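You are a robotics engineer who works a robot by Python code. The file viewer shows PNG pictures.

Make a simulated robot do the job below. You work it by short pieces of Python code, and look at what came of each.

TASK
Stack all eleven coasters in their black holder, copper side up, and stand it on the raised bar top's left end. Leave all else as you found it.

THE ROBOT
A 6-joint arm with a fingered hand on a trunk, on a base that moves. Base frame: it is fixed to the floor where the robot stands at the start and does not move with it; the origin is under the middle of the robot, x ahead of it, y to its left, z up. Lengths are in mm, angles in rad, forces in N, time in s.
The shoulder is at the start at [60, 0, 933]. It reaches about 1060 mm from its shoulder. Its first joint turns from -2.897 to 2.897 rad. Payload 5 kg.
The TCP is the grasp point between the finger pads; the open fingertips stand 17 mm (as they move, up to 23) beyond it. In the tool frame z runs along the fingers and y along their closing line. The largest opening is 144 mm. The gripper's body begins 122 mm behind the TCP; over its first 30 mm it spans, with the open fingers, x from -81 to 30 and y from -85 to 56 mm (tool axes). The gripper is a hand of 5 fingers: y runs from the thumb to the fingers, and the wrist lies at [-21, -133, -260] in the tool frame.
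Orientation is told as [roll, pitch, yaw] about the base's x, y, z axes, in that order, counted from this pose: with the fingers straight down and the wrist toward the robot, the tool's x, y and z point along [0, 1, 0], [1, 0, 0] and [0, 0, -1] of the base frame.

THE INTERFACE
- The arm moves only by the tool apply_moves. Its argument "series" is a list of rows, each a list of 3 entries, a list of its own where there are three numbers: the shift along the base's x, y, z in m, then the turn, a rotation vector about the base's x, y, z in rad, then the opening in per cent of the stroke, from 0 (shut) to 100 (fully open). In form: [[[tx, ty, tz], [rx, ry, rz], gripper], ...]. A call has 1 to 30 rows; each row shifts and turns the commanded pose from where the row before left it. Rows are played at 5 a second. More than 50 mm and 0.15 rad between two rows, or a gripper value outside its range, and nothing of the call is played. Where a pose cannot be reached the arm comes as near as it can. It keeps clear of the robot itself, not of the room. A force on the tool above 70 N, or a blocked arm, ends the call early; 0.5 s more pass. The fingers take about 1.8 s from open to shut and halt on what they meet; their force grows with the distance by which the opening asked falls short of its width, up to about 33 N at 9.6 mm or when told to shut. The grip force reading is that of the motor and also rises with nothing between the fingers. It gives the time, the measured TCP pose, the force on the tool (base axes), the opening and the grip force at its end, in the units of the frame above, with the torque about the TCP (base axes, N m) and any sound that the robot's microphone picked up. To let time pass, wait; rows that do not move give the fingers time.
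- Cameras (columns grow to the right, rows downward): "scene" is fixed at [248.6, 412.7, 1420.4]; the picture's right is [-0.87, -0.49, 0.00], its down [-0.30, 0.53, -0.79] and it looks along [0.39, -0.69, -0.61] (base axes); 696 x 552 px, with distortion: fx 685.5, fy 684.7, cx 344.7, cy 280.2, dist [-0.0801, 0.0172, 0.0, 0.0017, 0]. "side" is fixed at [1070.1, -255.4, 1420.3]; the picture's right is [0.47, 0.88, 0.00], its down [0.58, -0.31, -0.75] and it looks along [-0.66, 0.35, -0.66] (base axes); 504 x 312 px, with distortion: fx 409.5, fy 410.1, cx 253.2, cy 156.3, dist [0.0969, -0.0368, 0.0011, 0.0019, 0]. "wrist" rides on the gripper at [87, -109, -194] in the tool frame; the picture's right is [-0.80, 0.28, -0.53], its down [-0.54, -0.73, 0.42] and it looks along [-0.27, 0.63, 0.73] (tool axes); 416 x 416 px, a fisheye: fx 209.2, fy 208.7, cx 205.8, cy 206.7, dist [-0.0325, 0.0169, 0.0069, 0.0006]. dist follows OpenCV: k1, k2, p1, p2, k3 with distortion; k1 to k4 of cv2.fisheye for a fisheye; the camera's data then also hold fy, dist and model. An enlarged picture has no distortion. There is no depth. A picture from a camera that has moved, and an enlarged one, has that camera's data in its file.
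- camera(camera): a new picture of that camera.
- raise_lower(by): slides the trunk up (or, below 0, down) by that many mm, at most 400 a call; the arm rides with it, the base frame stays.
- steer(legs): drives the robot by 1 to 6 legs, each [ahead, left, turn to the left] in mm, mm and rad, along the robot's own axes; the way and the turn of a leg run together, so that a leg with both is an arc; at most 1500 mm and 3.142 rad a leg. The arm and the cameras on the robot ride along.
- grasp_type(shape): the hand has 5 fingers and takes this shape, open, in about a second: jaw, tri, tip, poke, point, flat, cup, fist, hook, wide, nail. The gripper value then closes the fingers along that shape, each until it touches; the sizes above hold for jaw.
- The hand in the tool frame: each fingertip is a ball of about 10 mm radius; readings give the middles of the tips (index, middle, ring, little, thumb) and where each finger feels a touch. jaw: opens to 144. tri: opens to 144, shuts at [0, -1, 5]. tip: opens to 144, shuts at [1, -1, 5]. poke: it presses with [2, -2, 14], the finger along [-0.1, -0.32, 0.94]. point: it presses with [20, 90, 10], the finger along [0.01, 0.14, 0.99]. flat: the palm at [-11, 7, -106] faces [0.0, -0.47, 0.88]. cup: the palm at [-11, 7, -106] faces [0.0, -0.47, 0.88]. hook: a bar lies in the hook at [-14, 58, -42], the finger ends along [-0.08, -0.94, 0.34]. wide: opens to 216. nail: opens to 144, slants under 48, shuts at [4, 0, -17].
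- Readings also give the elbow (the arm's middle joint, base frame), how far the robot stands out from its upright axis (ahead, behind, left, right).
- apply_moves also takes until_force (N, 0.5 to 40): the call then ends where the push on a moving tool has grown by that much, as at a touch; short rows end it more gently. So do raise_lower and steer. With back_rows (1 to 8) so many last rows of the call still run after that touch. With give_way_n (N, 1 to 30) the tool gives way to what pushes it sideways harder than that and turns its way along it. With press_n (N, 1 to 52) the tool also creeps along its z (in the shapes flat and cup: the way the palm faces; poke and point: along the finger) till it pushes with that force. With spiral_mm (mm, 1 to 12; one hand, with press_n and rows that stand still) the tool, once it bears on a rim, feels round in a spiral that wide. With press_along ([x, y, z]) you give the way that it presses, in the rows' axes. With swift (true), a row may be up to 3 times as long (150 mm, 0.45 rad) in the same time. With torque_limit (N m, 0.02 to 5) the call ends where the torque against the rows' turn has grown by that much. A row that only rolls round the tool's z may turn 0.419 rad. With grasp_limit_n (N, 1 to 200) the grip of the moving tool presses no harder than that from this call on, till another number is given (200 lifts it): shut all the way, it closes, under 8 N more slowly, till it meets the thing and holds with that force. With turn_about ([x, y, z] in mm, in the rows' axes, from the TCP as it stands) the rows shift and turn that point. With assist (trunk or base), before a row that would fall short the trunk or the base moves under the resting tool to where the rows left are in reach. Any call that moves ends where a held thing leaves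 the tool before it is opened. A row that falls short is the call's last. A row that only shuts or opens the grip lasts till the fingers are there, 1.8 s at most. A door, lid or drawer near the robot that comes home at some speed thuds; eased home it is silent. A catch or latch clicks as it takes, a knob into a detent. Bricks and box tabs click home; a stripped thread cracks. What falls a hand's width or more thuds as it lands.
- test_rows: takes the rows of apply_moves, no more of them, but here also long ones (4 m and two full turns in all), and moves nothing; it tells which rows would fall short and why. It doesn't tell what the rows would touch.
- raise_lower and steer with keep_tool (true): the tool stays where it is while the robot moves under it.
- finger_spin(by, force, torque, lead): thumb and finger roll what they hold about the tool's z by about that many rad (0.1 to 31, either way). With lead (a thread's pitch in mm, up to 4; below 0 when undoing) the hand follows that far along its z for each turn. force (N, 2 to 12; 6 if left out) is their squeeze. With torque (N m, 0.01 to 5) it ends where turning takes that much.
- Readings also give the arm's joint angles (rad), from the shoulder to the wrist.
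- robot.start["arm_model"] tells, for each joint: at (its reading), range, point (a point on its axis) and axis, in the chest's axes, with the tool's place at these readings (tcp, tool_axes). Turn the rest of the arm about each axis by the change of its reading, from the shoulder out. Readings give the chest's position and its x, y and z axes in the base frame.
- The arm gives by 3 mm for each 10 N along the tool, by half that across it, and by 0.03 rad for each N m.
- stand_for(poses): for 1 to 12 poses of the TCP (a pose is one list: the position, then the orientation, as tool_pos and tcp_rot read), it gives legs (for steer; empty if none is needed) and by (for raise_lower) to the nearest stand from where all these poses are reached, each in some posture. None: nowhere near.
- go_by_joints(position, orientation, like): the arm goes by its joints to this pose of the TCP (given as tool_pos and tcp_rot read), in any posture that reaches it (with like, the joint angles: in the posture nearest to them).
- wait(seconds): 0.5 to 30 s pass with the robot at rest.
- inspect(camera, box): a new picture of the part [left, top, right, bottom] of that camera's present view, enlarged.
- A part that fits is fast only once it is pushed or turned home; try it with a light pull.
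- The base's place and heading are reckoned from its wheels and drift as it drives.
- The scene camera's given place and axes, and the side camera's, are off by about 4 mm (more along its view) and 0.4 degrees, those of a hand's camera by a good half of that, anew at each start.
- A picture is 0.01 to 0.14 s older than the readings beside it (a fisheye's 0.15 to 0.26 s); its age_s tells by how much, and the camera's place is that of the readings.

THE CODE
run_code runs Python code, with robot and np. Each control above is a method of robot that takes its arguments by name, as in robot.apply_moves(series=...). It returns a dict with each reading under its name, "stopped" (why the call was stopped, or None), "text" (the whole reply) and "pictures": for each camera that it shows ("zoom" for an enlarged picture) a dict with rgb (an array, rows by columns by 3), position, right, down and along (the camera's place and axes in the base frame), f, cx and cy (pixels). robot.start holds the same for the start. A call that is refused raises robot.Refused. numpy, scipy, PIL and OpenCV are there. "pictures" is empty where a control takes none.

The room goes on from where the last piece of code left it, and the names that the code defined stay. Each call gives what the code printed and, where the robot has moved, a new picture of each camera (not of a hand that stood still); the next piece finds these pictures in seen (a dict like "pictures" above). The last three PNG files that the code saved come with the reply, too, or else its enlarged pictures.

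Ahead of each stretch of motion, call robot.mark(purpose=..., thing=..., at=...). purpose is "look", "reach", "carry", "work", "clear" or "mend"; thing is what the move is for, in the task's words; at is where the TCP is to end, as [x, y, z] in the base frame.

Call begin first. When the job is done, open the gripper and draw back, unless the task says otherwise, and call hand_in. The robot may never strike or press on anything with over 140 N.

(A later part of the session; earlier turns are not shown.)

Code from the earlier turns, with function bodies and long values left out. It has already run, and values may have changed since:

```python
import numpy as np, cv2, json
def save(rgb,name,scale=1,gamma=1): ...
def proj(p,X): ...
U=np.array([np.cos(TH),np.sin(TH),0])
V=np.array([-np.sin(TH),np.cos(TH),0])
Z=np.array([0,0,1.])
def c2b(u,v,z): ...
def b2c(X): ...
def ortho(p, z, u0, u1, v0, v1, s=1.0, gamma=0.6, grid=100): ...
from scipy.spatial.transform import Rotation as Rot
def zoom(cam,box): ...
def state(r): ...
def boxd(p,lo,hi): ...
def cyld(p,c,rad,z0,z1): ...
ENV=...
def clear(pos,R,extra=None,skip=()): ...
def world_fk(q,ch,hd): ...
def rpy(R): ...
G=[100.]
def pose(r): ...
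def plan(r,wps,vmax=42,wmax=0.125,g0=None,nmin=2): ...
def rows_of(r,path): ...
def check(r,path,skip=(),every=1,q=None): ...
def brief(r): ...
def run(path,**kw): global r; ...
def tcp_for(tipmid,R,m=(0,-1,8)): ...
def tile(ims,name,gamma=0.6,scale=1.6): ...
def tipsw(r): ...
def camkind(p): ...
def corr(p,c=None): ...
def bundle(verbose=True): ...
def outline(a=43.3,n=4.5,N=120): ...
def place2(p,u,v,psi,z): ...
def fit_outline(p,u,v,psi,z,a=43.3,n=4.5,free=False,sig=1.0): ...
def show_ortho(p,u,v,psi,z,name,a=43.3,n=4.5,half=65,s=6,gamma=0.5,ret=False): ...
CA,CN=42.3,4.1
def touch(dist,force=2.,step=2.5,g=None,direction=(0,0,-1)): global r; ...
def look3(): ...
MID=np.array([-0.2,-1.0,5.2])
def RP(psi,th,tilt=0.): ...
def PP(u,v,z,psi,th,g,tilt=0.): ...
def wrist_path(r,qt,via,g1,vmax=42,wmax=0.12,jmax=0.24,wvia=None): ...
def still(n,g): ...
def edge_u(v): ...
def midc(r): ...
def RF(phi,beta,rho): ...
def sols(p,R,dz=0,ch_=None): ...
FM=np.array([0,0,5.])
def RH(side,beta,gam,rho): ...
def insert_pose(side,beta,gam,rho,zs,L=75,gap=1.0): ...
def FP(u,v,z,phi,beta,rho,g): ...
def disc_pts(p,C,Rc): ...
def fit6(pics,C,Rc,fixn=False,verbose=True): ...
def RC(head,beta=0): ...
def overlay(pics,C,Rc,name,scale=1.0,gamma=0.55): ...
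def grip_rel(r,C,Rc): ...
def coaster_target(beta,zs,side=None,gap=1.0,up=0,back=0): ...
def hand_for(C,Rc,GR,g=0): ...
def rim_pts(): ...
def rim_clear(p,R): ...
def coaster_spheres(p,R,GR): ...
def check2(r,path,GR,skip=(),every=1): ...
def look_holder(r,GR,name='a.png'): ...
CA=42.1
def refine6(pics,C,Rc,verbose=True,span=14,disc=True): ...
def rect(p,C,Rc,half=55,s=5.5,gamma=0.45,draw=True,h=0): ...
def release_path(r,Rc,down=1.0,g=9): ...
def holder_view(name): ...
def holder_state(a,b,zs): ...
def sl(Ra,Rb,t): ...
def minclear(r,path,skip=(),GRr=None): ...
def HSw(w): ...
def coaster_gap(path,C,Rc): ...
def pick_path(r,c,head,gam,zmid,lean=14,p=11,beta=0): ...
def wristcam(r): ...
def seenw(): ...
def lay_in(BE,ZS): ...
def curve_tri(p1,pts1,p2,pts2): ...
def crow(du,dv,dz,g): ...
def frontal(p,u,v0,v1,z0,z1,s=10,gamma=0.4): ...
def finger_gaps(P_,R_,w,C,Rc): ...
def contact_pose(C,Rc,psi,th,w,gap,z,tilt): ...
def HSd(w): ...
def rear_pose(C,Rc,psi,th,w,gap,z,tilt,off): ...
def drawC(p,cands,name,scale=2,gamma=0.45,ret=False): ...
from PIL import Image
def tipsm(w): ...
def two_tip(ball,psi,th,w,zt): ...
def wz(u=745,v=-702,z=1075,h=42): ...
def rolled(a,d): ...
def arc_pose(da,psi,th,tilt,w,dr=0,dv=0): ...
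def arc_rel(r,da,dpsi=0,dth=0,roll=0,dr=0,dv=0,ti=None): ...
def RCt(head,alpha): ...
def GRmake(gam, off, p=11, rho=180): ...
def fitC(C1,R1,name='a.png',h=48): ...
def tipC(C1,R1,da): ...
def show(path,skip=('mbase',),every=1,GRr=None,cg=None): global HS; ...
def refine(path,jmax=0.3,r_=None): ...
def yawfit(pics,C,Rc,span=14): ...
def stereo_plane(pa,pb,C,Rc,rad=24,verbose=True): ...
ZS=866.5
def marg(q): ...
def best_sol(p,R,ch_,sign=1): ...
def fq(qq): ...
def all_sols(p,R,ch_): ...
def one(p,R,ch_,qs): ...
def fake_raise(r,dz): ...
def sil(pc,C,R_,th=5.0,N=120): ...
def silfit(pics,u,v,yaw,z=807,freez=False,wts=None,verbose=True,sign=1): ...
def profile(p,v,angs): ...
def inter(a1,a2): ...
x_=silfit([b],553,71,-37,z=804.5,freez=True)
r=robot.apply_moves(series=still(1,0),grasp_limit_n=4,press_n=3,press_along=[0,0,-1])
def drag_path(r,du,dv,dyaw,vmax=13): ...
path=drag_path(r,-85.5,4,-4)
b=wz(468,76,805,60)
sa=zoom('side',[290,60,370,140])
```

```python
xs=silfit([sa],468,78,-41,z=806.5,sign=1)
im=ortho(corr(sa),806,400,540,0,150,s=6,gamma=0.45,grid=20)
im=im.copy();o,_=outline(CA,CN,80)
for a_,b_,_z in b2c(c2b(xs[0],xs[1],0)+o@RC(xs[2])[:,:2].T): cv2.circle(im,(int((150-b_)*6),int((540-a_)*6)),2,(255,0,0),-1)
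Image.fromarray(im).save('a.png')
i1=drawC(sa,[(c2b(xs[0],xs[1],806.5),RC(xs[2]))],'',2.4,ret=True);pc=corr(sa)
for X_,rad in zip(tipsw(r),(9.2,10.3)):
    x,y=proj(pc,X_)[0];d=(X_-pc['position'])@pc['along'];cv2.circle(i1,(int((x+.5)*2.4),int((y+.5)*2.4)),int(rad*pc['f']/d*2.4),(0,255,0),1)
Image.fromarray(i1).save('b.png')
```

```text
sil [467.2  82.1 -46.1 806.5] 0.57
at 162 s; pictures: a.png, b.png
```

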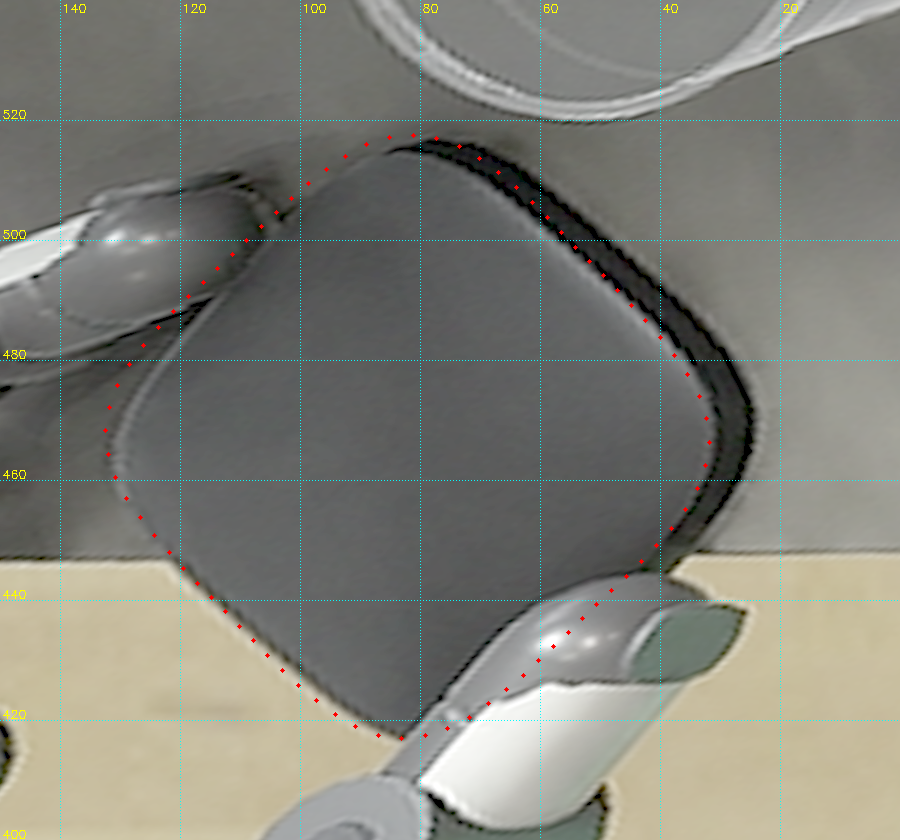

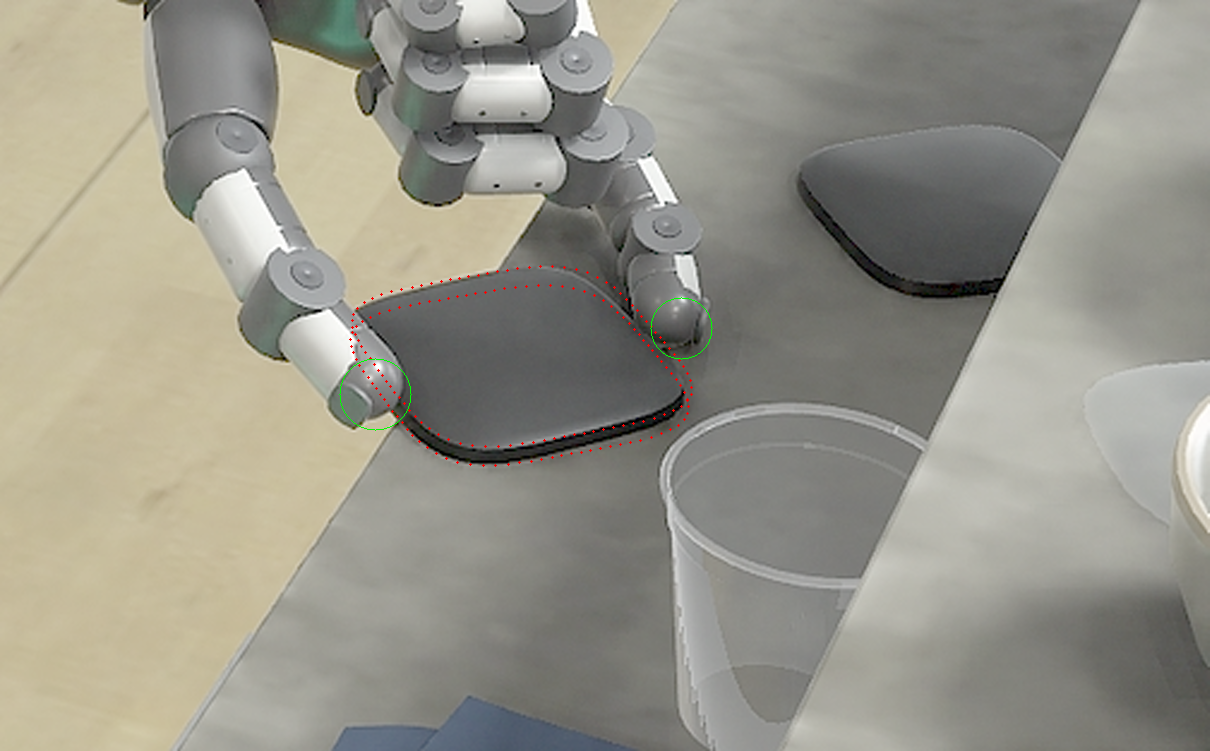

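```python
ENV['counter']=('b',(446.8,-2000,790),(1000,440,798.7));ENV['band']=('b',(443.4,-2000,778),(470,440,795));ENV['doors']=('b',(478,-2000,0),(1000,440,790))
def corner_pick(r,c,head,phi=20,zmid=802.6,depth=13.2):
    d=np.array([np.cos(np.radians(head+45)),np.sin(np.radians(head+45))]);pin=np.array(c)-d*(50.2-depth)
    p0,Ra=pose(r);u,v=pin
    path=[(p0+[0,0,0.3],Ra,61),(p0+[0,0,2],Ra,63)]
    r2=dict(r);r2['tool_pos']=(p0+[0,0,2]).tolist()
    ph0=np.degrees(np.arctan2(Ra[:,2]@V,Ra[:,2]@U))
    wps=[FP(c[0]-10,c[1]+4,zmid+23,ph0+6,21,97,60),FP(u-18,v+3,zmid+25,ph0+(phi-ph0)*0.55,13,124,42),FP(u-28,v-4,zmid+9,ph0+(phi-ph0)*0.87,5,160,28),FP(u-20,v-7,zmid+1,phi,2,179,21)]
    return path+plan(r2,wps,g0=63,vmax=25,wmax=0.14),FP(u,v,zmid,phi,2,180,14)
Cc=c2b(468.5,78,805.3);Rc=RC(-43)
path,fin=corner_pick(r,(468.5,78),-43)
show(path+[fin],skip=(),cg=(Cc,Rc))
print(robot.test_rows(series=rows_of(r,path+[fin]))['text'][:200])
```

```text
0 [469.  79. 811.] 61 [-1.21  1.01  1.94  1.71 -1.39 -1.13] dq 0.01 e 0.0 [('counter', (0, 0)), ('band', (6, 1)), ('doors', (9, 0))] [3. 1.]
1 [469.  79. 813.] 63 [-1.21  1.    1.94  1.71 -1.39 -1.13] dq 0.0 e 0.0 [('counter', (2, 0)), ('band', (8, 1)), ('doors', (11, 0))] [5. 3.]
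2 [463.  82. 820.] 62 [-1.22  0.97  1.98  1.68 -1.37 -1.17] dq 0.04 e 0.0 [('counter', (8, 0)), ('doors', (16, 0)), ('band', (18, 1))] [ 5. 10.]
3 [453.  85. 827.] 59 [-1.24  0.94  2.05  1.6  -1.35 -1.23] dq 0.08 e 0.0 [('counter', (11, 0)), ('band', (18, 2)), ('doors', (20, 0))] [ 5. 20.]
4 [443.  84. 828.] 56 [-1.25  0.92  2.11  1.5  -1.33 -1.27] dq 0.09 e 0.0 [('counter', (8, 0)), ('band', (12, 0)), ('doors', (18, 0))] [ 2. 25.]
5 [434.  84. 828.] 53 [-1.25  0.9   2.17  1.41 -1.31 -1.32] dq 0.09 e 0.0 [('counter', (6, 0)), ('band', (9, 0)), ('doors', (24, 0))] [-1. 29.]
6 [425.  83. 829.] 50 [-1.25  0.87  2.22  1.32 -1.29 -1.38] dq 0.09 e 0.0 [('counter', (5, 0)), ('band', (7, 0)), ('doors', (34, 0))] [ 1. 32.]
7 [417.  82. 829.] 47 [-1.24  0.85  2.28  1.22 -1.28 -1.44] dq 0.09 e 0.0 [('band', (11, 0)), ('counter', (12, 0)), ('doors', (44, 0))] [ 6. 35.]
8 [411.  81. 829.] 44 [-1.23  0.84  2.32  1.13 -1.26 -1.51] dq 0.09 e 0.0 [('band', (19, 0)), ('counter', (21, 0)), ('doors', (53, 0))] [11. 37.]
9 [407.  80. 829.] 41 [-1.21  0.82  2.36  1.04 -1.24 -1.59] dq 0.09 e 0.0 [('band', (25, 0)), ('counter', (27, 0)), ('doors', (59, 0))] [13. 38.]
10 [405.  79. 827.] 38 [-1.2   0.82  2.38  0.98 -1.22 -1.7 ] dq 0.11 e 0.0 [('band', (29, 0)), ('counter', (31, 0)), ('doors', (63, 0))] [14. 37.]
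11 [402.  77. 824.] 36 [-1.19  0.82  2.39  0.96 -1.19 -1.83] dq 0.13 e 0.0 [('band', (31, 0)), ('counter', (35, 0)), ('doors', (66, 0))] [14. 36.]
12 [401.  75. 821.] 34 [-1.2   0.83  2.39  0.95 -1.16 -1.96] dq 0.14 e 0.0 [('band', (33, 0)), ('counter', (37, 0)), ('doors', (68, 0))] [16. 34.]
13 [399.  74. 817.] 31 [-1.2   0.84  2.38  0.96 -1.14 -2.11] dq 0.14 e 0.0 [('band', (34, 0)), ('counter', (38, 0)), ('doors', (69, 0))] [17. 31.]
14 [399.  72. 813.] 29 [-1.21  0.85  2.38  0.98 -1.12 -2.25] dq 0.14 e 0.0 [('band', (35, 0)), ('counter', (38, 0)), ('doors', (69, 0))] [19. 28.]
15 [399.  71. 810.] 26 [-1.21  0.87  2.37  1.01 -1.11 -2.4 ] dq 0.15 e 0.0 [('band', (33, 0)), ('counter', (37, 0)), ('doors', (68, 0))] [19. 24.]
16 [402.  69. 807.] 24 [-1.21  0.89  2.35  1.05 -1.12 -2.54] dq 0.15 e 0.0 [('band', (29, 0)), ('counter', (33, 0)), ('doors', (64, 0))] [19. 20.]
17 [405.  68. 805.] 22 [-1.22  0.92  2.34  1.09 -1.13 -2.66] dq 0.11 e 0.0 [('band', (25, 0)), ('counter', (29, 0)), ('doors', (59, 0))] [18. 16.]
18 [407.  68. 804.] 21 [-1.22  0.93  2.33  1.1  -1.14 -2.7 ] dq 0.05 e 0.0 [('band', (23, 0)), ('counter', (27, 0)), ('doors', (57, 0))] [18. 14.]
19 [427.  75. 803.] 14 [-1.17  0.93  2.29  1.08 -1.11 -2.77] dq 0.07 e 0.0 [('band', (2, 0)), ('counter', (7, 0)), ('doors', (37, 0))] [13.  7.]
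every row is in reach
fingertips at the last pose, as now bent (base frame): [[303.0, 316.0, 752.0], [247.0, 254.0, 810.0], [222.0, 259.0, 814.0], [204.0, 261.0, 816.0], [303.0, 318.0, 852.0]]
at 162 s; pictures: scene, wrist, side
```

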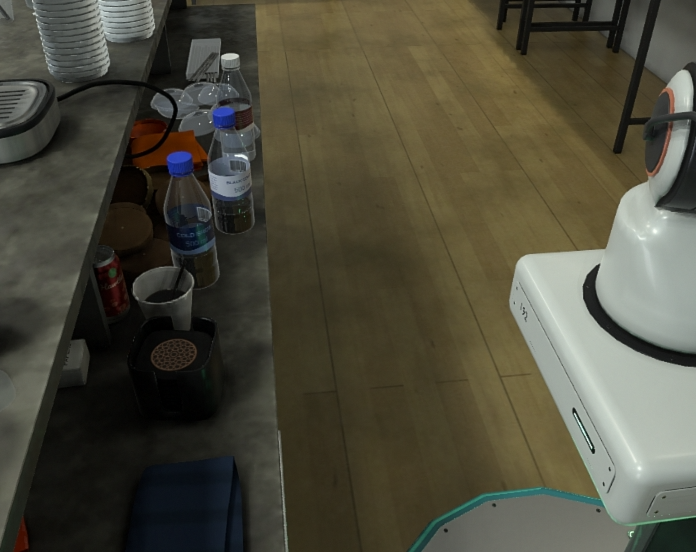

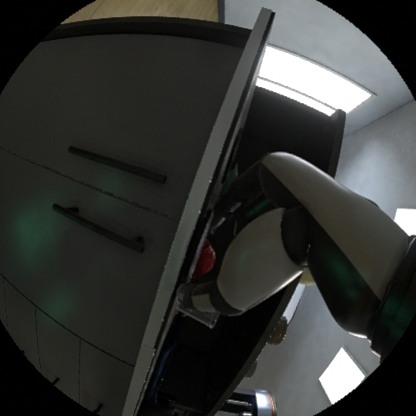

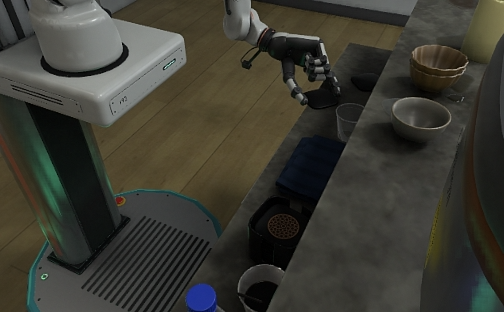

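```python
def corner_pick(r,c,head,phi=20,zmid=802.6,depth=13.2):
    d=np.array([np.cos(np.radians(head+45)),np.sin(np.radians(head+45))]);pin=np.array(c)-d*(50.2-depth)
    p0,Ra=pose(r);u,v=pin
    path=[(p0+[0,0,0.5],Ra,61),(p0+[0,0,3],Ra,63)]
    r2=dict(r);r2['tool_pos']=(p0+[0,0,3]).tolist()
    ph0=np.degrees(np.arctan2(Ra[:,2]@V,Ra[:,2]@U))
    wps=[FP(c[0]-8,c[1]+4,zmid+30,ph0+6,21,97,60),FP(u-19,v+3,zmid+36,ph0+(phi-ph0)*0.55,13,124,42),FP(u-28,v-4,zmid+13,ph0+(phi-ph0)*0.87,5,160,28),FP(u-20,v-7,zmid+2,phi,2,179,21)]
    return path+plan(r2,wps,g0=63,vmax=25,wmax=0.14),FP(u,v,zmid,phi,2,180,14)
path,fin=corner_pick(r,(468.5,78),-43)
print(np.array([finger_gaps(P_,R_,g*1.44,Cc,Rc) for P_,R_,g in path]).T.round(0))
robot.mark(purpose='reach',thing='coaster on the counter, black side up',at=fin[0].tolist())
run(path,grasp_limit_n=10)
b=wz(462,78,805,55);sa=zoom('side',[280,60,360,140])
x_=silfit([b],468.5,78,-43,z=805.3,sign=1);x2=silfit([sa],466,81,-43,z=806.5)
Image.fromarray(drawC(b,[(c2b(x_[0],x_[1],x_[3]),RC(x_[2])),(Cc,Rc)],'',2.2,ret=True)).save('a.png');save(sa['rgb'],'b.png',2,0.45)
```

```text
[[ 3.  5.  9. 12. 10.  9.  9. 12. 15. 16. 15. 13. 13. 14. 16. 17. 17. 17. 17.]
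 [ 1.  4. 13. 26. 32. 37. 42. 45. 47. 48. 47. 45. 41. 37. 32. 27. 22. 17. 15.]]
t 166.6 stop None tcp [404.6  69.1 805.4] F [0.6 0.  0.3] w 34.6 grip 8.7 q [-1.222, 0.927, 0.0, 2.334, 1.107, -1.147, -2.693]
 tips(tool) [0.2, 25.3, 5.9] [0.2, -26.6, 4.1] index [409.4  71.1 779.9] thumb [409.4  70.1 831.9]
sil [466.   75.8 -39.7 805.3] 0.3
sil [464.6  79.9 -41.4 806.5] 0.82
at 167 s; pictures: scene, wrist, side, a.png, b.png
```

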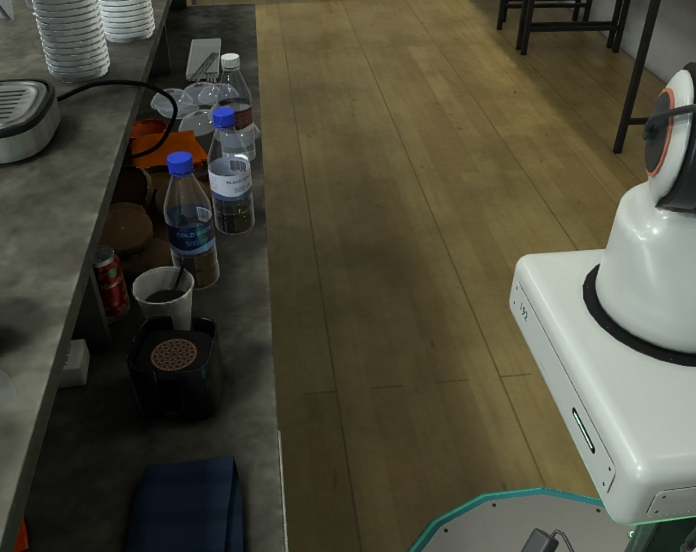

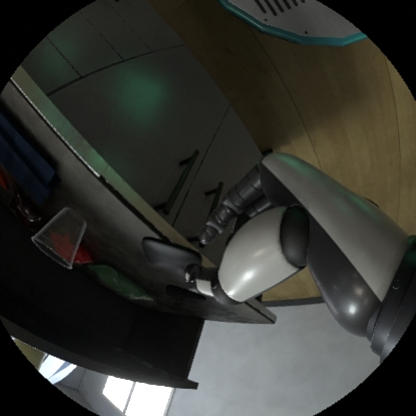

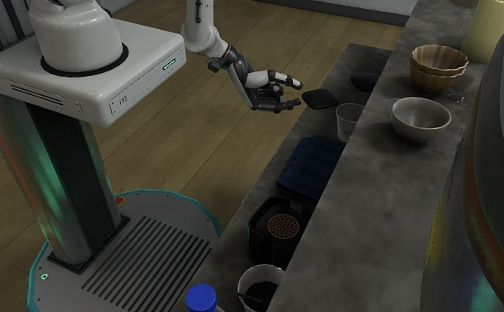

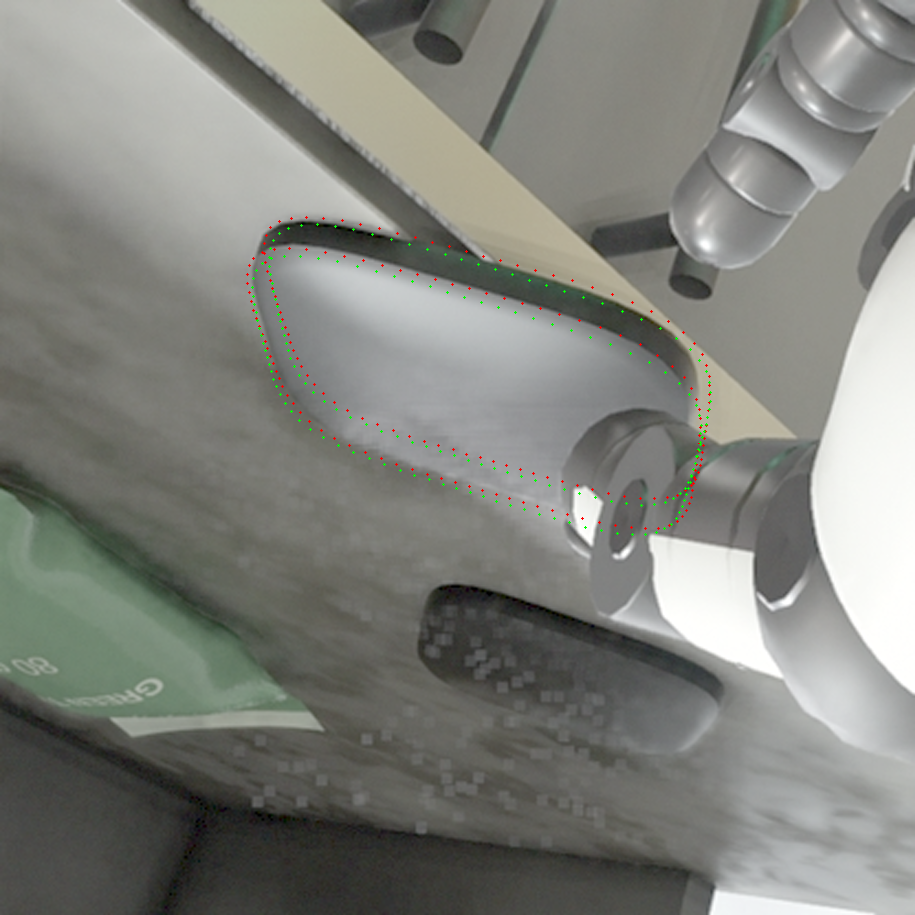

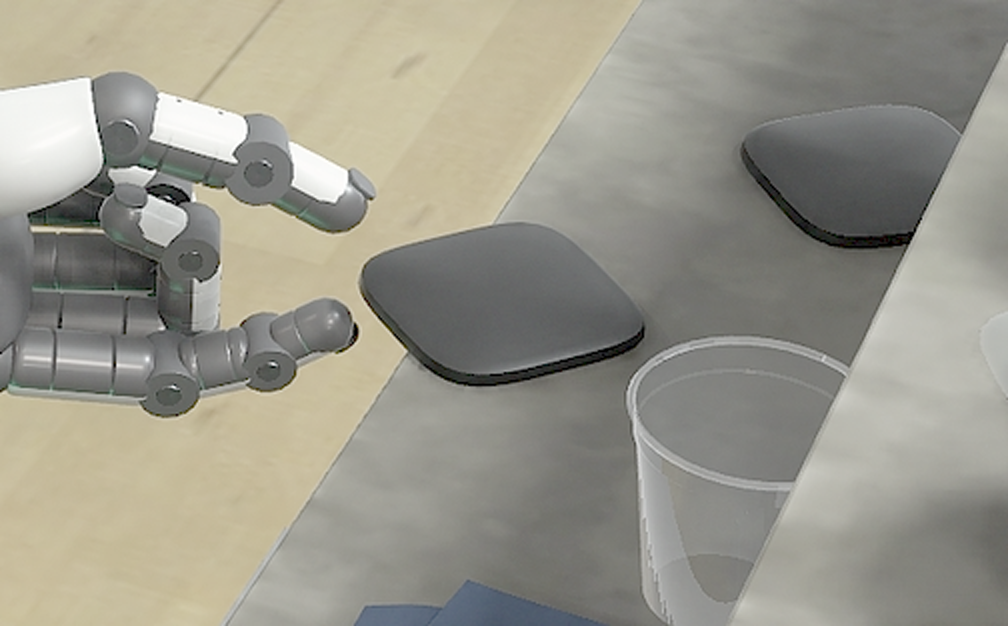

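```python
Cc=c2b(467,77,805.3);Rc=RC(-41.3)
path=plan(r,[FP(430.7,74.3,802.8,20,2,180,13)],vmax=11)
run(path)
r=robot.apply_moves(series=still(1,0),grasp_limit_n=10);G[0]=0;brief(r)
b=wz(458,78,805,55);sa=zoom('side',[280,60,360,140]);tile([b,sa],'a.png',0.45,1.5)
```

```text
t 167.9 stop None tcp [428.6  68.6 803.4] F [-0.8 -0.1  0.3] w 21.3 grip 4.5 q [-1.159, 0.93, 0.0, 2.302, 1.065, -1.117, -2.754]
 tips(tool) [1.3, 17.0, 5.5] [1.1, -19.4, 3.4] index [433.6  69.1 786.2] thumb [432.8  69.  822.7]
t 169.4 stop None tcp [428.3  68.7 803.6] F [-0.   0.3  1.2] w 1.8 grip 9.8 q [-1.161, 0.93, 0.0, 2.304, 1.065, -1.117, -2.754]
 tips(tool) [2.1, 10.2, 6.3] [-0.2, -12.1, 4.0] index [434.6  68.8 793.2] thumb [432.5  70.4 815.5]
 > mean force: [-0.06, -0.06, 0.46]
 > touch: [[2.3, 2.3, 4.7], -, -, -, [0.3, -4.0, 4.4]]
at 169 s; pictures: scene, wrist, side, a.png
```

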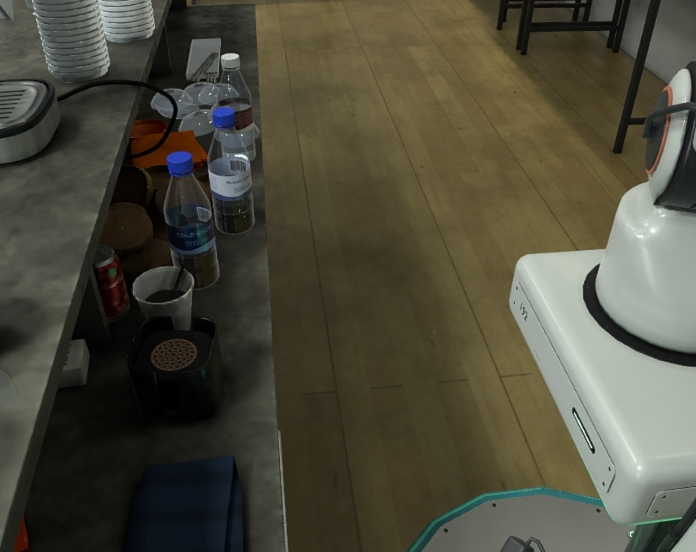

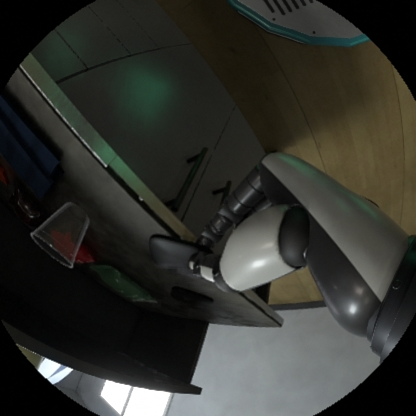

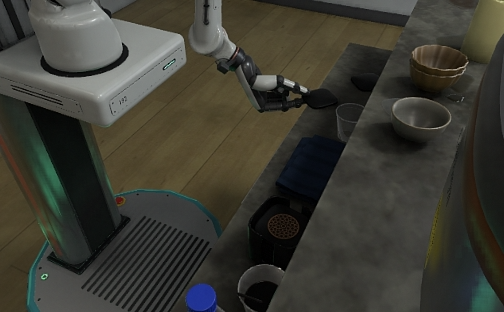

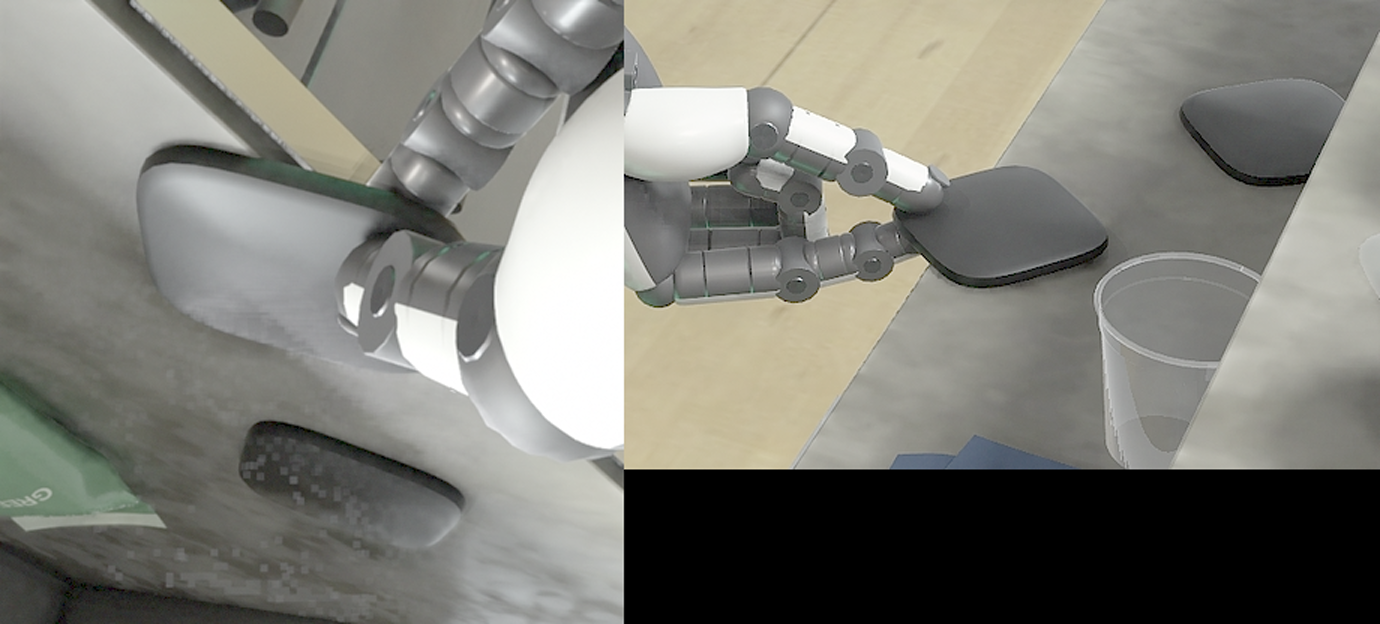

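```python
def flipped_grip(r,Cc,head):
    x=RC(head+90)[:,0];Rf=np.array([x,np.cross(-Z,x),-Z]).T;return grip_rel(r,Cc-Z*5.8,Rf)
GR=flipped_grip(r,Cc,-41.3);print(GR[0].round(1))
def flip_wps(r):
    p,R=pose(r);pc_=b2c(p+R@FM)
    return [FP(pc_[0]-3,pc_[1],pc_[2]+22,20,4,180,0),FP(pc_[0]+2,pc_[1]-2,pc_[2]+85,12,22,165,0),FP(475,25,970,-2,46,125,0),FP(545,-120,990,-4,52,90,0),FP(556,-280,990,6,45,50,0),FP(545,-400,985,17,36,15,0),
      hand_for(*coaster_target(33,ZS,up=75,back=6),GR)]
wps=flip_wps(r)
path=refine(plan(r,wps,vmax=42,wmax=0.14),0.33);show(path,skip=(),GRr=GR)
```

```text
[ 5.5  2.6 39.3]
0 [425.  69. 826.] 0 [-1.15  0.83  2.35  1.06 -1.03 -2.83] dq 0.1 e 0.0 [('counter', (14, 0)), ('band', (15, 0)), ('doors', (29, 71))] 
1 [426.  68. 856.] 0 [-1.11  0.65  2.4   1.05 -0.8  -2.95] dq 0.23 e 0.0 [('counter', (39, 0)), ('band', (42, 0)), ('doors', (49, 71))] 
2 [428.  68. 871.] 0 [-1.07  0.53  2.41  1.03 -0.61 -3.  ] dq 0.18 e 0.9 [('counter', (47, 71)), ('band', (56, 74)), ('doors', (56, 71))] 
3 [430.  68. 885.] 0 [-1.01  0.44  2.41  0.98 -0.45 -3.  ] dq 0.16 e 3.8 [('counter', (52, 71)), ('doors', (61, 71)), ('band', (62, 73))] 
4 [432.  67. 901.] 0 [-0.95  0.36  2.4   0.95 -0.29 -3.  ] dq 0.16 e 6.5 [('counter', (60, 71)), ('doors', (68, 71)), ('band', (69, 73))] 
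5 [436.  64. 915.] 0 [-0.9   0.3   2.4   0.95 -0.16 -3.  ] dq 0.13 e 7.6 [('counter', (68, 71)), ('ccup', (74, 72)), ('doors', (76, 71))] 
6 [441.  60. 929.] 0 [-0.85  0.25  2.38  0.97 -0.05 -3.  ] dq 0.11 e 7.7 [('ccup', (70, 72)), ('counter', (76, 71)), ('band', (84, 72))] 
7 [443.  58. 933.] 0 [-0.83  0.24  2.38  0.99 -0.02 -3.  ] dq 0.03 e 7.5 [('ccup', (69, 72)), ('counter', (78, 71)), ('band', (86, 72))] 
8 [444.  56. 937.] 0 [-0.83  0.23  2.35 -0.26  0.07 -1.75] dq 1.25 e 0.0 [('ccup', (67, 71)), ('counter', (80, 71)), ('band', (89, 72))] 
9 [446.  54. 941.] 0 [-0.81  0.21  2.35  0.06  0.08 -2.06] dq 0.33 e 0.0 [('ccup', (65, 71)), ('counter', (83, 71)), ('band', (91, 72))] 
10 [449.  51. 947.] 0 [-0.79  0.2   2.35  0.38  0.1  -2.34] dq 0.32 e 0.0 [('ccup', (62, 71)), ('counter', (86, 71)), ('band', (94, 72))] 
11 [452.  47. 952.] 0 [-0.76  0.18  2.34  0.59  0.13 -2.51] dq 0.2 e 0.0 [('ccup', (60, 71)), ('counter', (89, 71)), ('band', (97, 72))] 
12 [460.  39. 962.] 0 [-0.7   0.15  2.35  0.86  0.18 -2.72] dq 0.28 e 0.0 [('ccup', (54, 71)), ('counter', (95, 71)), ('band', (103, 72))] 
13 [468.  29. 971.] 0 [-0.64  0.13  2.35  1.08  0.23 -2.88] dq 0.21 e 0.0 [('ccup', (48, 71)), ('counter', (100, 71)), ('bar', (107, 83))] 
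14 [479.  15. 978.] 0 [-0.57  0.11  2.36  1.25  0.29 -3.  ] dq 0.17 e 0.6 [('ccup', (39, 71)), ('bar', (93, 83)), ('towel', (102, 72))] 
15 [496. -11. 984.] 0 [-0.48  0.09  2.36  1.28  0.35 -3.  ] dq 0.09 e 4.7 [('ccup', (31, 71)), ('bar', (74, 83)), ('towel', (93, 72))] 
16 [514. -42. 989.] 0 [-0.38  0.08  2.36  1.31  0.41 -3.  ] dq 0.1 e 9.2 [('ccup', (34, 71)), ('bar', (55, 83)), ('towel', (86, 71))] 
17 [530. -78. 992.] 0 [-0.27  0.08  2.36  1.33  0.47 -3.  ] dq 0.11 e 14.8 [('ccup', (37, 71)), ('bar', (39, 83)), ('towel', (87, 71))] 
18 [ 541. -116.  994.] 0 [-0.16  0.07  2.37  1.34  0.54 -3.  ] dq 0.11 e 22.7 [('bar', (29, 83)), ('ccup', (50, 71)), ('bowl2', (73, 83))] 
19 [ 546. -153.  994.] 0 [-0.04  0.06  2.39  1.35  0.61 -3.  ] dq 0.11 e 33.8 [('bar', (26, 83)), ('ccup', (74, 72)), ('bowl2', (78, 83))] 
20 [ 549. -191.  994.] 0 [ 0.07  0.06  2.39  1.35  0.69 -3.  ] dq 0.12 e 45.7 [('bar', (23, 83)), ('towel', (89, 71)), ('bowl2', (94, 83))] 
21 [ 551. -228.  994.] 0 [ 0.2   0.07  2.39  1.34  0.79 -3.  ] dq 0.12 e 57.0 [('bar', (22, 83)), ('bowl', (77, 83)), ('towel', (91, 71))] 
22 [ 552. -265.  994.] 0 [ 0.32  0.1   2.39  1.34  0.88 -3.  ] dq 0.12 e 67.0 [('bar', (22, 83)), ('bowl', (70, 83)), ('towel', (94, 71))] 
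23 [ 552. -301.  993.] 0 [ 0.44  0.14  2.37  1.33  0.99 -3.  ] dq 0.12 e 74.6 [('bar', (23, 83)), ('bowl', (78, 83)), ('holder', (83, 70))] 
24 [ 549. -338.  992.] 0 [ 0.56  0.2   2.34  1.3   1.12 -3.  ] dq 0.12 e 80.1 [('bar', (28, 83)), ('holder', (61, 70)), ('bowl', (97, 83))] 
25 [ 545. -371.  990.] 0 [ 0.67  0.28  2.31  1.27  1.24 -3.  ] dq 0.13 e 82.9 [('bar', (34, 83)), ('holder', (48, 71)), ('towel', (111, 72))] 
26 [ 542. -396.  988.] 0 [ 0.76  0.36  2.28  1.26  1.35 -3.  ] dq 0.11 e 83.0 [('bar', (40, 83)), ('holder', (48, 71)), ('towel', (122, 72))] 
27 [ 540. -411.  987.] 0 [ 0.82  0.43  2.27  1.27  1.45 -3.  ] dq 0.09 e 80.6 [('bar', (45, 83)), ('holder', (51, 71)), ('cup', (110, 83))] 
28 [ 538. -423.  986.] 0 [ 0.86  0.49  2.26  1.29  1.54 -3.  ] dq 0.09 e 76.0 [('bar', (50, 83)), ('holder', (55, 71)), ('cup', (100, 83))] 
29 [ 536. -432.  985.] 0 [ 0.9   0.56  2.26  1.31  1.62 -3.  ] dq 0.09 e 69.8 [('bar', (55, 83)), ('holder', (59, 70)), ('cup', (93, 83))] 
30 [ 535. -435.  984.] 0 [ 0.91  0.6   2.27  1.33  1.69 -3.  ] dq 0.07 e 64.1 [('bar', (56, 71)), ('holder', (61, 70)), ('b1', (85, 41))] 
31 [ 535. -436.  984.] 0 [ 0.92  0.62  2.28  1.34  1.72 -3.  ] dq 0.03 e 61.4 [('bar', (54, 71)), ('holder', (62, 69)), ('b1', (82, 41))]
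at 169 s; pictures: none, as the robot has not moved
```

```python
def flip_wps(r):
    p,R=pose(r);pc_=b2c(p+R@FM)
    return [FP(pc_[0]-2,pc_[1],pc_[2]+22,19,2,177,0),FP(pc_[0]+8,pc_[1]+3,pc_[2]+70,2,10,145,0),FP(472,55,928,-20,30,92,0),FP(520,-45,965,-20,29,54,0),FP(562,-220,955,-6,23,24,0),FP(555,-365,978,12,27,5,0),
      hand_for(*coaster_target(33,ZS,up=68,back=6),GR)]
wps=flip_wps(r)
path=refine(plan(r,wps,vmax=42,wmax=0.14),0.33);show(path,skip=(),GRr=GR)
print(robot.test_rows(series=rows_of(r,path)[:30])['text'][:300])
```

```text
0 [426.  69. 825.] 0 [-1.16  0.85  2.35  1.05 -1.1  -2.72] dq 0.08 e 0.0 [('counter', (13, 0)), ('band', (14, 0)), ('doors', (29, 74))] 
1 [427.  69. 843.] 0 [-1.15  0.78  2.38  1.02 -1.05 -2.62] dq 0.1 e 0.0 [('counter', (27, 0)), ('band', (30, 0)), ('doors', (40, 74))] 
2 [429.  71. 853.] 0 [-1.14  0.73  2.39  1.   -1.01 -2.52] dq 0.1 e 0.0 [('counter', (35, 75)), ('band', (39, 75)), ('doors', (44, 74))] 
3 [431.  72. 861.] 0 [-1.13  0.69  2.4   0.97 -0.98 -2.41] dq 0.11 e 0.0 [('counter', (37, 74)), ('band', (40, 75)), ('doors', (45, 74))] 
4 [434.  73. 867.] 0 [-1.11  0.65  2.4   0.94 -0.95 -2.29] dq 0.12 e 0.0 [('counter', (37, 74)), ('band', (41, 75)), ('doors', (46, 74))] 
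5 [436.  73. 875.] 0 [-1.1   0.62  2.41  0.92 -0.94 -2.16] dq 0.13 e 0.0 [('counter', (39, 74)), ('band', (43, 74)), ('doors', (48, 74))] 
6 [439.  73. 883.] 0 [-1.09  0.59  2.42  0.91 -0.94 -2.04] dq 0.12 e 0.0 [('counter', (41, 74)), ('band', (45, 74)), ('doors', (50, 74))] 
7 [442.  72. 889.] 0 [-1.08  0.56  2.42  0.91 -0.94 -1.92] dq 0.12 e 0.0 [('counter', (43, 74)), ('band', (47, 74)), ('doors', (52, 74))] 
8 [444.  71. 895.] 0 [-1.07  0.54  2.42  0.91 -0.94 -1.81] dq 0.11 e 0.0 [('counter', (45, 74)), ('band', (48, 74)), ('doors', (54, 74))] 
9 [447.  70. 901.] 0 [-1.06  0.52  2.42  0.93 -0.94 -1.7 ] dq 0.11 e 0.0 [('counter', (47, 74)), ('band', (50, 74)), ('doors', (56, 74))] 
10 [451.  68. 907.] 0 [-1.06  0.5   2.42  0.95 -0.95 -1.58] dq 0.11 e 0.0 [('counter', (49, 74)), ('band', (52, 74)), ('doors', (58, 74))] 
11 [455.  65. 913.] 0 [-1.05  0.49  2.42  0.97 -0.97 -1.46] dq 0.12 e 0.0 [('counter', (52, 74)), ('band', (55, 74)), ('ccup', (58, 71))] 
12 [459.  63. 919.] 0 [-1.04  0.48  2.42  1.   -1.01 -1.34] dq 0.12 e 0.0 [('ccup', (53, 70)), ('counter', (56, 73)), ('band', (60, 74))] 
13 [464.  59. 926.] 0 [-1.04  0.47  2.43  1.04 -1.08 -1.21] dq 0.13 e 0.0 [('ccup', (48, 70)), ('counter', (61, 72)), ('band', (66, 74))] 
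14 [471.  54. 934.] 0 [-1.04  0.49  2.43  1.09 -1.18 -1.06] dq 0.15 e 0.0 [('ccup', (42, 70)), ('counter', (69, 72)), ('band', (74, 74))] 
15 [479.  41. 943.] 0 [-1.04  0.5   2.45  1.15 -1.3  -0.91] dq 0.15 e 0.0 [('ccup', (31, 71)), ('counter', (78, 72)), ('band', (86, 74))] 
16 [488.  23. 952.] 0 [-1.02  0.52  2.47  1.2  -1.42 -0.75] dq 0.16 e 0.0 [('ccup', (21, 71)), ('counter', (88, 72)), ('bar', (91, 83))] 
17 [499.   0. 960.] 0 [-0.98  0.54  2.49  1.25 -1.56 -0.57] dq 0.18 e 0.0 [('ccup', (22, 72)), ('bar', (82, 83)), ('towel', (91, 71))] 
18 [510. -28. 966.] 0 [-0.92  0.57  2.52  1.28 -1.7  -0.36] dq 0.21 e 0.0 [('ccup', (29, 72)), ('bar', (72, 84)), ('towel', (86, 71))] 
19 [523. -63. 967.] 0 [-0.81  0.63  2.55  1.28 -1.9  -0.09] dq 0.27 e 0.0 [('ccup', (32, 72)), ('bar', (62, 83)), ('towel', (82, 72))] 
20 [ 535. -102.  964.] 0 [-0.67  0.73  2.57  1.3  -2.16  0.2 ] dq 0.29 e 0.8 [('ccup', (34, 72)), ('bar', (54, 83)), ('towel', (83, 72))] 
21 [ 546. -141.  961.] 0 [-0.49  0.82  2.56  1.33 -2.45  0.49] dq 0.29 e 0.0 [('ccup', (45, 74)), ('bar', (48, 83)), ('towel', (84, 72))] 
22 [ 554. -181.  958.] 0 [-0.29  0.9   2.55  1.4  -2.77  0.81] dq 0.32 e 0.0 [('bar', (47, 83)), ('ccup', (70, 75)), ('towel', (85, 72))] 
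23 [ 557. -222.  957.] 0 [-0.07  0.91  2.55  1.21 -2.86  0.88] dq 0.23 e 5.4 [('bar', (47, 83)), ('towel', (87, 72)), ('bowl', (94, 83))] 
24 [ 557. -262.  961.] 0 [ 0.18  0.92  2.54  0.91 -2.86  0.86] dq 0.3 e 1.6 [('bar', (46, 83)), ('holder', (89, 83)), ('bowl', (91, 84))] 
25 [ 556. -282.  966.] 0 [ 0.29  0.9   2.54  0.66 -2.74  0.76] dq 0.25 e 0.0 [('bar', (44, 83)), ('holder', (79, 84)), ('bowl', (91, 84))] 
26 [ 555. -302.  970.] 0 [ 0.4   0.88  2.53  0.41 -2.6   0.66] dq 0.25 e 0.0 [('bar', (42, 83)), ('holder', (72, 84)), ('bowl', (93, 69))] 
27 [ 554. -322.  974.] 0 [ 0.51  0.85  2.51  0.2  -2.47  0.62] dq 0.22 e 0.0 [('bar', (41, 83)), ('holder', (67, 69)), ('bowl', (95, 70))] 
28 [ 553. -342.  978.] 0 [ 0.6   0.82  2.48  0.02 -2.36  0.61] dq 0.18 e 0.0 [('bar', (40, 83)), ('holder', (63, 70)), ('bowl', (97, 70))] 
29 [ 549. -381.  980.] 0 [ 0.75  0.81  2.41 -0.24 -2.23  0.7 ] dq 0.26 e 0.0 [('bar', (44, 83)), ('holder', (57, 70)), ('bowl', (106, 71))] 
30 [ 543. -410.  980.] 0 [ 0.84  0.82  2.35 -0.35 -2.18  0.85] dq 0.15 e 0.0 [('bar', (53, 83)), ('holder', (56, 70)), ('cup', (102, 83))] 
31 [ 537. -429.  978.] 0 [ 0.9   0.84  2.31 -0.4  -2.15  0.96] dq 0.12 e 0.0 [('holder', (55, 70)), ('bar', (58, 71)), ('cup', (88, 83))] 
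32 [ 535. -436.  977.] 0 [ 0.92  0.85  2.29 -0.42 -2.14  1.01] dq 0.05 e 0.0 [('holder', (55, 69)), ('bar', (60, 71)), ('b1', (79, 41))] 
would fall short: row 24 (row 24: joint 3, 5 at its end (1 is at the shoulder); short by 20.0 mm and 0.052 rad; another posture of the arm reaches the last pose; with assist the robot looks for a place from which the rows are in reach)
fingertips at the last pose, as now bent (base frame): [[671.0,
at 169 s; pictures: scene, wrist, side
```

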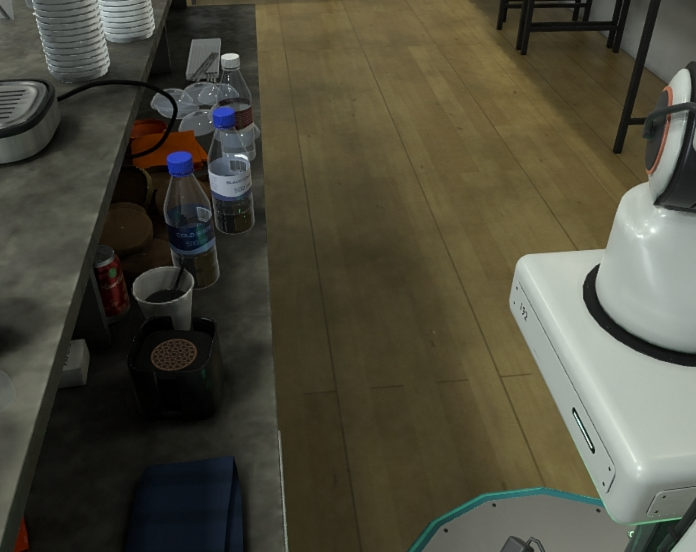

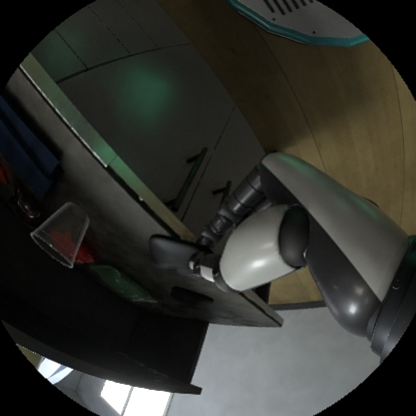

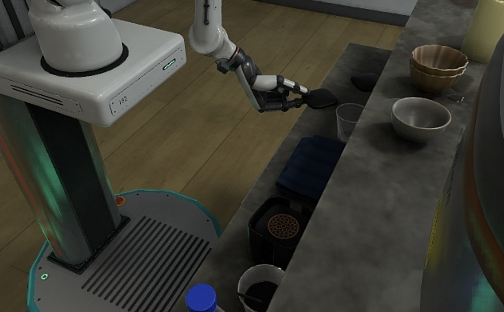

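```python
def flip_wps(r):
    p,R=pose(r);pc_=b2c(p+R@FM)
    return [FP(pc_[0]-2,pc_[1],pc_[2]+22,19,2,177,0),FP(pc_[0]+12,pc_[1]+0,pc_[2]+75,3,12,146,0),FP(495,40,950,-13,29,106,0),FP(560,-90,978,-9,38,76,0),FP(574,-240,978,4,39,53,0),FP(557,-370,984,17,36,23,0),
      hand_for(*coaster_target(34,ZS,up=66,back=6),GR)]
wps=flip_wps(r)
path=refine(plan(r,wps,vmax=42,wmax=0.14),0.33);show(path,skip=(),GRr=GR)
print(robot.test_rows(series=rows_of(r,path)[:30])['text'][:300])
```

```text
0 [426.  69. 826.] 0 [-1.16  0.85  2.35  1.05 -1.1  -2.72] dq 0.08 e 0.0 [('counter', (13, 0)), ('band', (14, 0)), ('doors', (29, 74))] 
1 [427.  69. 844.] 0 [-1.14  0.77  2.38  1.02 -1.04 -2.63] dq 0.1 e 0.0 [('counter', (29, 0)), ('band', (31, 0)), ('doors', (41, 74))] 
2 [430.  69. 855.] 0 [-1.13  0.71  2.4   0.98 -0.99 -2.53] dq 0.1 e 0.0 [('counter', (37, 74)), ('band', (41, 2)), ('doors', (46, 74))] 
3 [433.  70. 864.] 0 [-1.11  0.66  2.41  0.94 -0.94 -2.42] dq 0.1 e 0.0 [('counter', (38, 74)), ('band', (43, 75)), ('doors', (47, 74))] 
4 [437.  70. 871.] 0 [-1.08  0.61  2.42  0.89 -0.89 -2.31] dq 0.11 e 0.0 [('counter', (40, 74)), ('band', (45, 74)), ('doors', (49, 74))] 
5 [441.  70. 882.] 0 [-1.06  0.56  2.43  0.85 -0.85 -2.2 ] dq 0.12 e 0.0 [('counter', (45, 74)), ('band', (49, 74)), ('doors', (53, 74))] 
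6 [446.  69. 894.] 0 [-1.03  0.51  2.43  0.82 -0.83 -2.08] dq 0.12 e 0.0 [('counter', (51, 74)), ('band', (56, 74)), ('doors', (60, 74))] 
7 [453.  66. 906.] 0 [-1.01  0.47  2.44  0.8  -0.81 -1.96] dq 0.11 e 0.0 [('counter', (58, 74)), ('ccup', (60, 71)), ('band', (63, 74))] 
8 [460.  62. 918.] 0 [-0.98  0.43  2.45  0.78 -0.8  -1.85] dq 0.12 e 0.0 [('ccup', (52, 71)), ('counter', (66, 74)), ('band', (71, 74))] 
9 [468.  57. 929.] 0 [-0.95  0.39  2.45  0.76 -0.79 -1.73] dq 0.12 e 0.0 [('ccup', (45, 71)), ('counter', (73, 74)), ('band', (79, 74))] 
10 [477.  51. 940.] 0 [-0.92  0.36  2.46  0.73 -0.79 -1.6 ] dq 0.13 e 0.0 [('ccup', (38, 71)), ('counter', (81, 74)), ('band', (87, 74))] 
11 [488.  43. 950.] 0 [-0.87  0.33  2.47  0.69 -0.8  -1.46] dq 0.14 e 0.0 [('ccup', (32, 71)), ('bar', (83, 83)), ('counter', (88, 73))] 
12 [503.  27. 960.] 0 [-0.8   0.3   2.49  0.59 -0.82 -1.28] dq 0.18 e 0.0 [('ccup', (26, 71)), ('bar', (66, 83)), ('counter', (94, 72))] 
13 [522.  -4. 969.] 0 [-0.68  0.26  2.53  0.44 -0.86 -1.08] dq 0.21 e 0.0 [('ccup', (25, 72)), ('bar', (47, 83)), ('towel', (91, 72))] 
14 [540. -40. 977.] 0 [-0.53  0.24  2.56  0.27 -0.92 -0.87] dq 0.21 e 0.0 [('bar', (30, 83)), ('ccup', (30, 72)), ('towel', (83, 72))] 
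15 [554. -79. 981.] 0 [-0.37  0.24  2.57  0.07 -0.96 -0.67] dq 0.2 e 7.3 [('bar', (18, 83)), ('ccup', (34, 72)), ('bowl2', (63, 83))] 
16 [ 561. -120.  981.] 0 [-0.17  0.26  2.57 -0.18 -1.06 -0.46] dq 0.25 e 13.8 [('bar', (16, 83)), ('ccup', (43, 73)), ('bowl2', (61, 83))] 
17 [ 566. -161.  981.] 0 [ 0.02  0.31  2.57 -0.35 -1.21 -0.3 ] dq 0.2 e 12.1 [('bar', (17, 83)), ('ccup', (68, 74)), ('bowl2', (72, 83))] 
18 [ 569. -202.  981.] 0 [ 0.19  0.35  2.57 -0.45 -1.35 -0.2 ] dq 0.17 e 4.4 [('bar', (16, 82)), ('bowl', (75, 83)), ('towel', (85, 72))] 
19 [ 570. -243.  981.] 0 [ 0.35  0.4   2.54 -0.55 -1.46 -0.09] dq 0.16 e 0.0 [('bar', (16, 82)), ('bowl', (62, 83)), ('towel', (87, 72))] 
20 [ 567. -285.  982.] 0 [ 0.5   0.46  2.49 -0.65 -1.57  0.05] dq 0.15 e 0.0 [('bar', (19, 82)), ('bowl', (65, 83)), ('towel', (90, 71))] 
21 [ 562. -326.  985.] 0 [ 0.64  0.53  2.43 -0.72 -1.68  0.2 ] dq 0.15 e 0.0 [('bar', (23, 83)), ('holder', (68, 70)), ('bowl', (82, 83))] 
22 [ 555. -362.  987.] 0 [ 0.74  0.59  2.37 -0.74 -1.79  0.36] dq 0.16 e 0.0 [('bar', (27, 83)), ('holder', (54, 71)), ('bowl', (104, 84))] 
23 [ 550. -385.  987.] 0 [ 0.81  0.65  2.33 -0.72 -1.87  0.51] dq 0.14 e 0.0 [('bar', (34, 83)), ('holder', (50, 71)), ('towel', (116, 71))] 
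24 [ 546. -405.  986.] 0 [ 0.86  0.7   2.3  -0.67 -1.94  0.64] dq 0.14 e 0.0 [('bar', (41, 83)), ('holder', (51, 71)), ('cup', (115, 83))] 
25 [ 542. -421.  983.] 0 [ 0.89  0.75  2.28 -0.61 -2.01  0.77] dq 0.13 e 0.0 [('bar', (48, 83)), ('holder', (53, 71)), ('cup', (101, 83))] 
26 [ 539. -431.  980.] 0 [ 0.91  0.8   2.28 -0.54 -2.06  0.89] dq 0.12 e 0.0 [('holder', (55, 70)), ('bar', (56, 83)), ('cup', (90, 83))] 
27 [ 536. -435.  977.] 0 [ 0.92  0.82  2.29 -0.47 -2.1   0.97] dq 0.09 e 0.0 [('holder', (53, 70)), ('bar', (61, 71)), ('b1', (81, 41))] 
28 [ 535. -436.  976.] 0 [ 0.91  0.83  2.3  -0.44 -2.11  1.01] dq 0.04 e 0.0 [('holder', (53, 69)), ('bar', (62, 71)), ('b1', (78, 41))] 
would fall short: row 16, 17, 18, 19, 20, 21, 22, 23, 24, 25, 26, 27, 28 (row 16: joint 3 at its end (1 is at the shoulder); short by 38.0 mm and 0.105 rad; another posture of the arm reaches the last pose; with assist the robot looks for a place from which the rows are in reach)
fingertips at the l
at 169 s; pictures: scene, wrist, side
```

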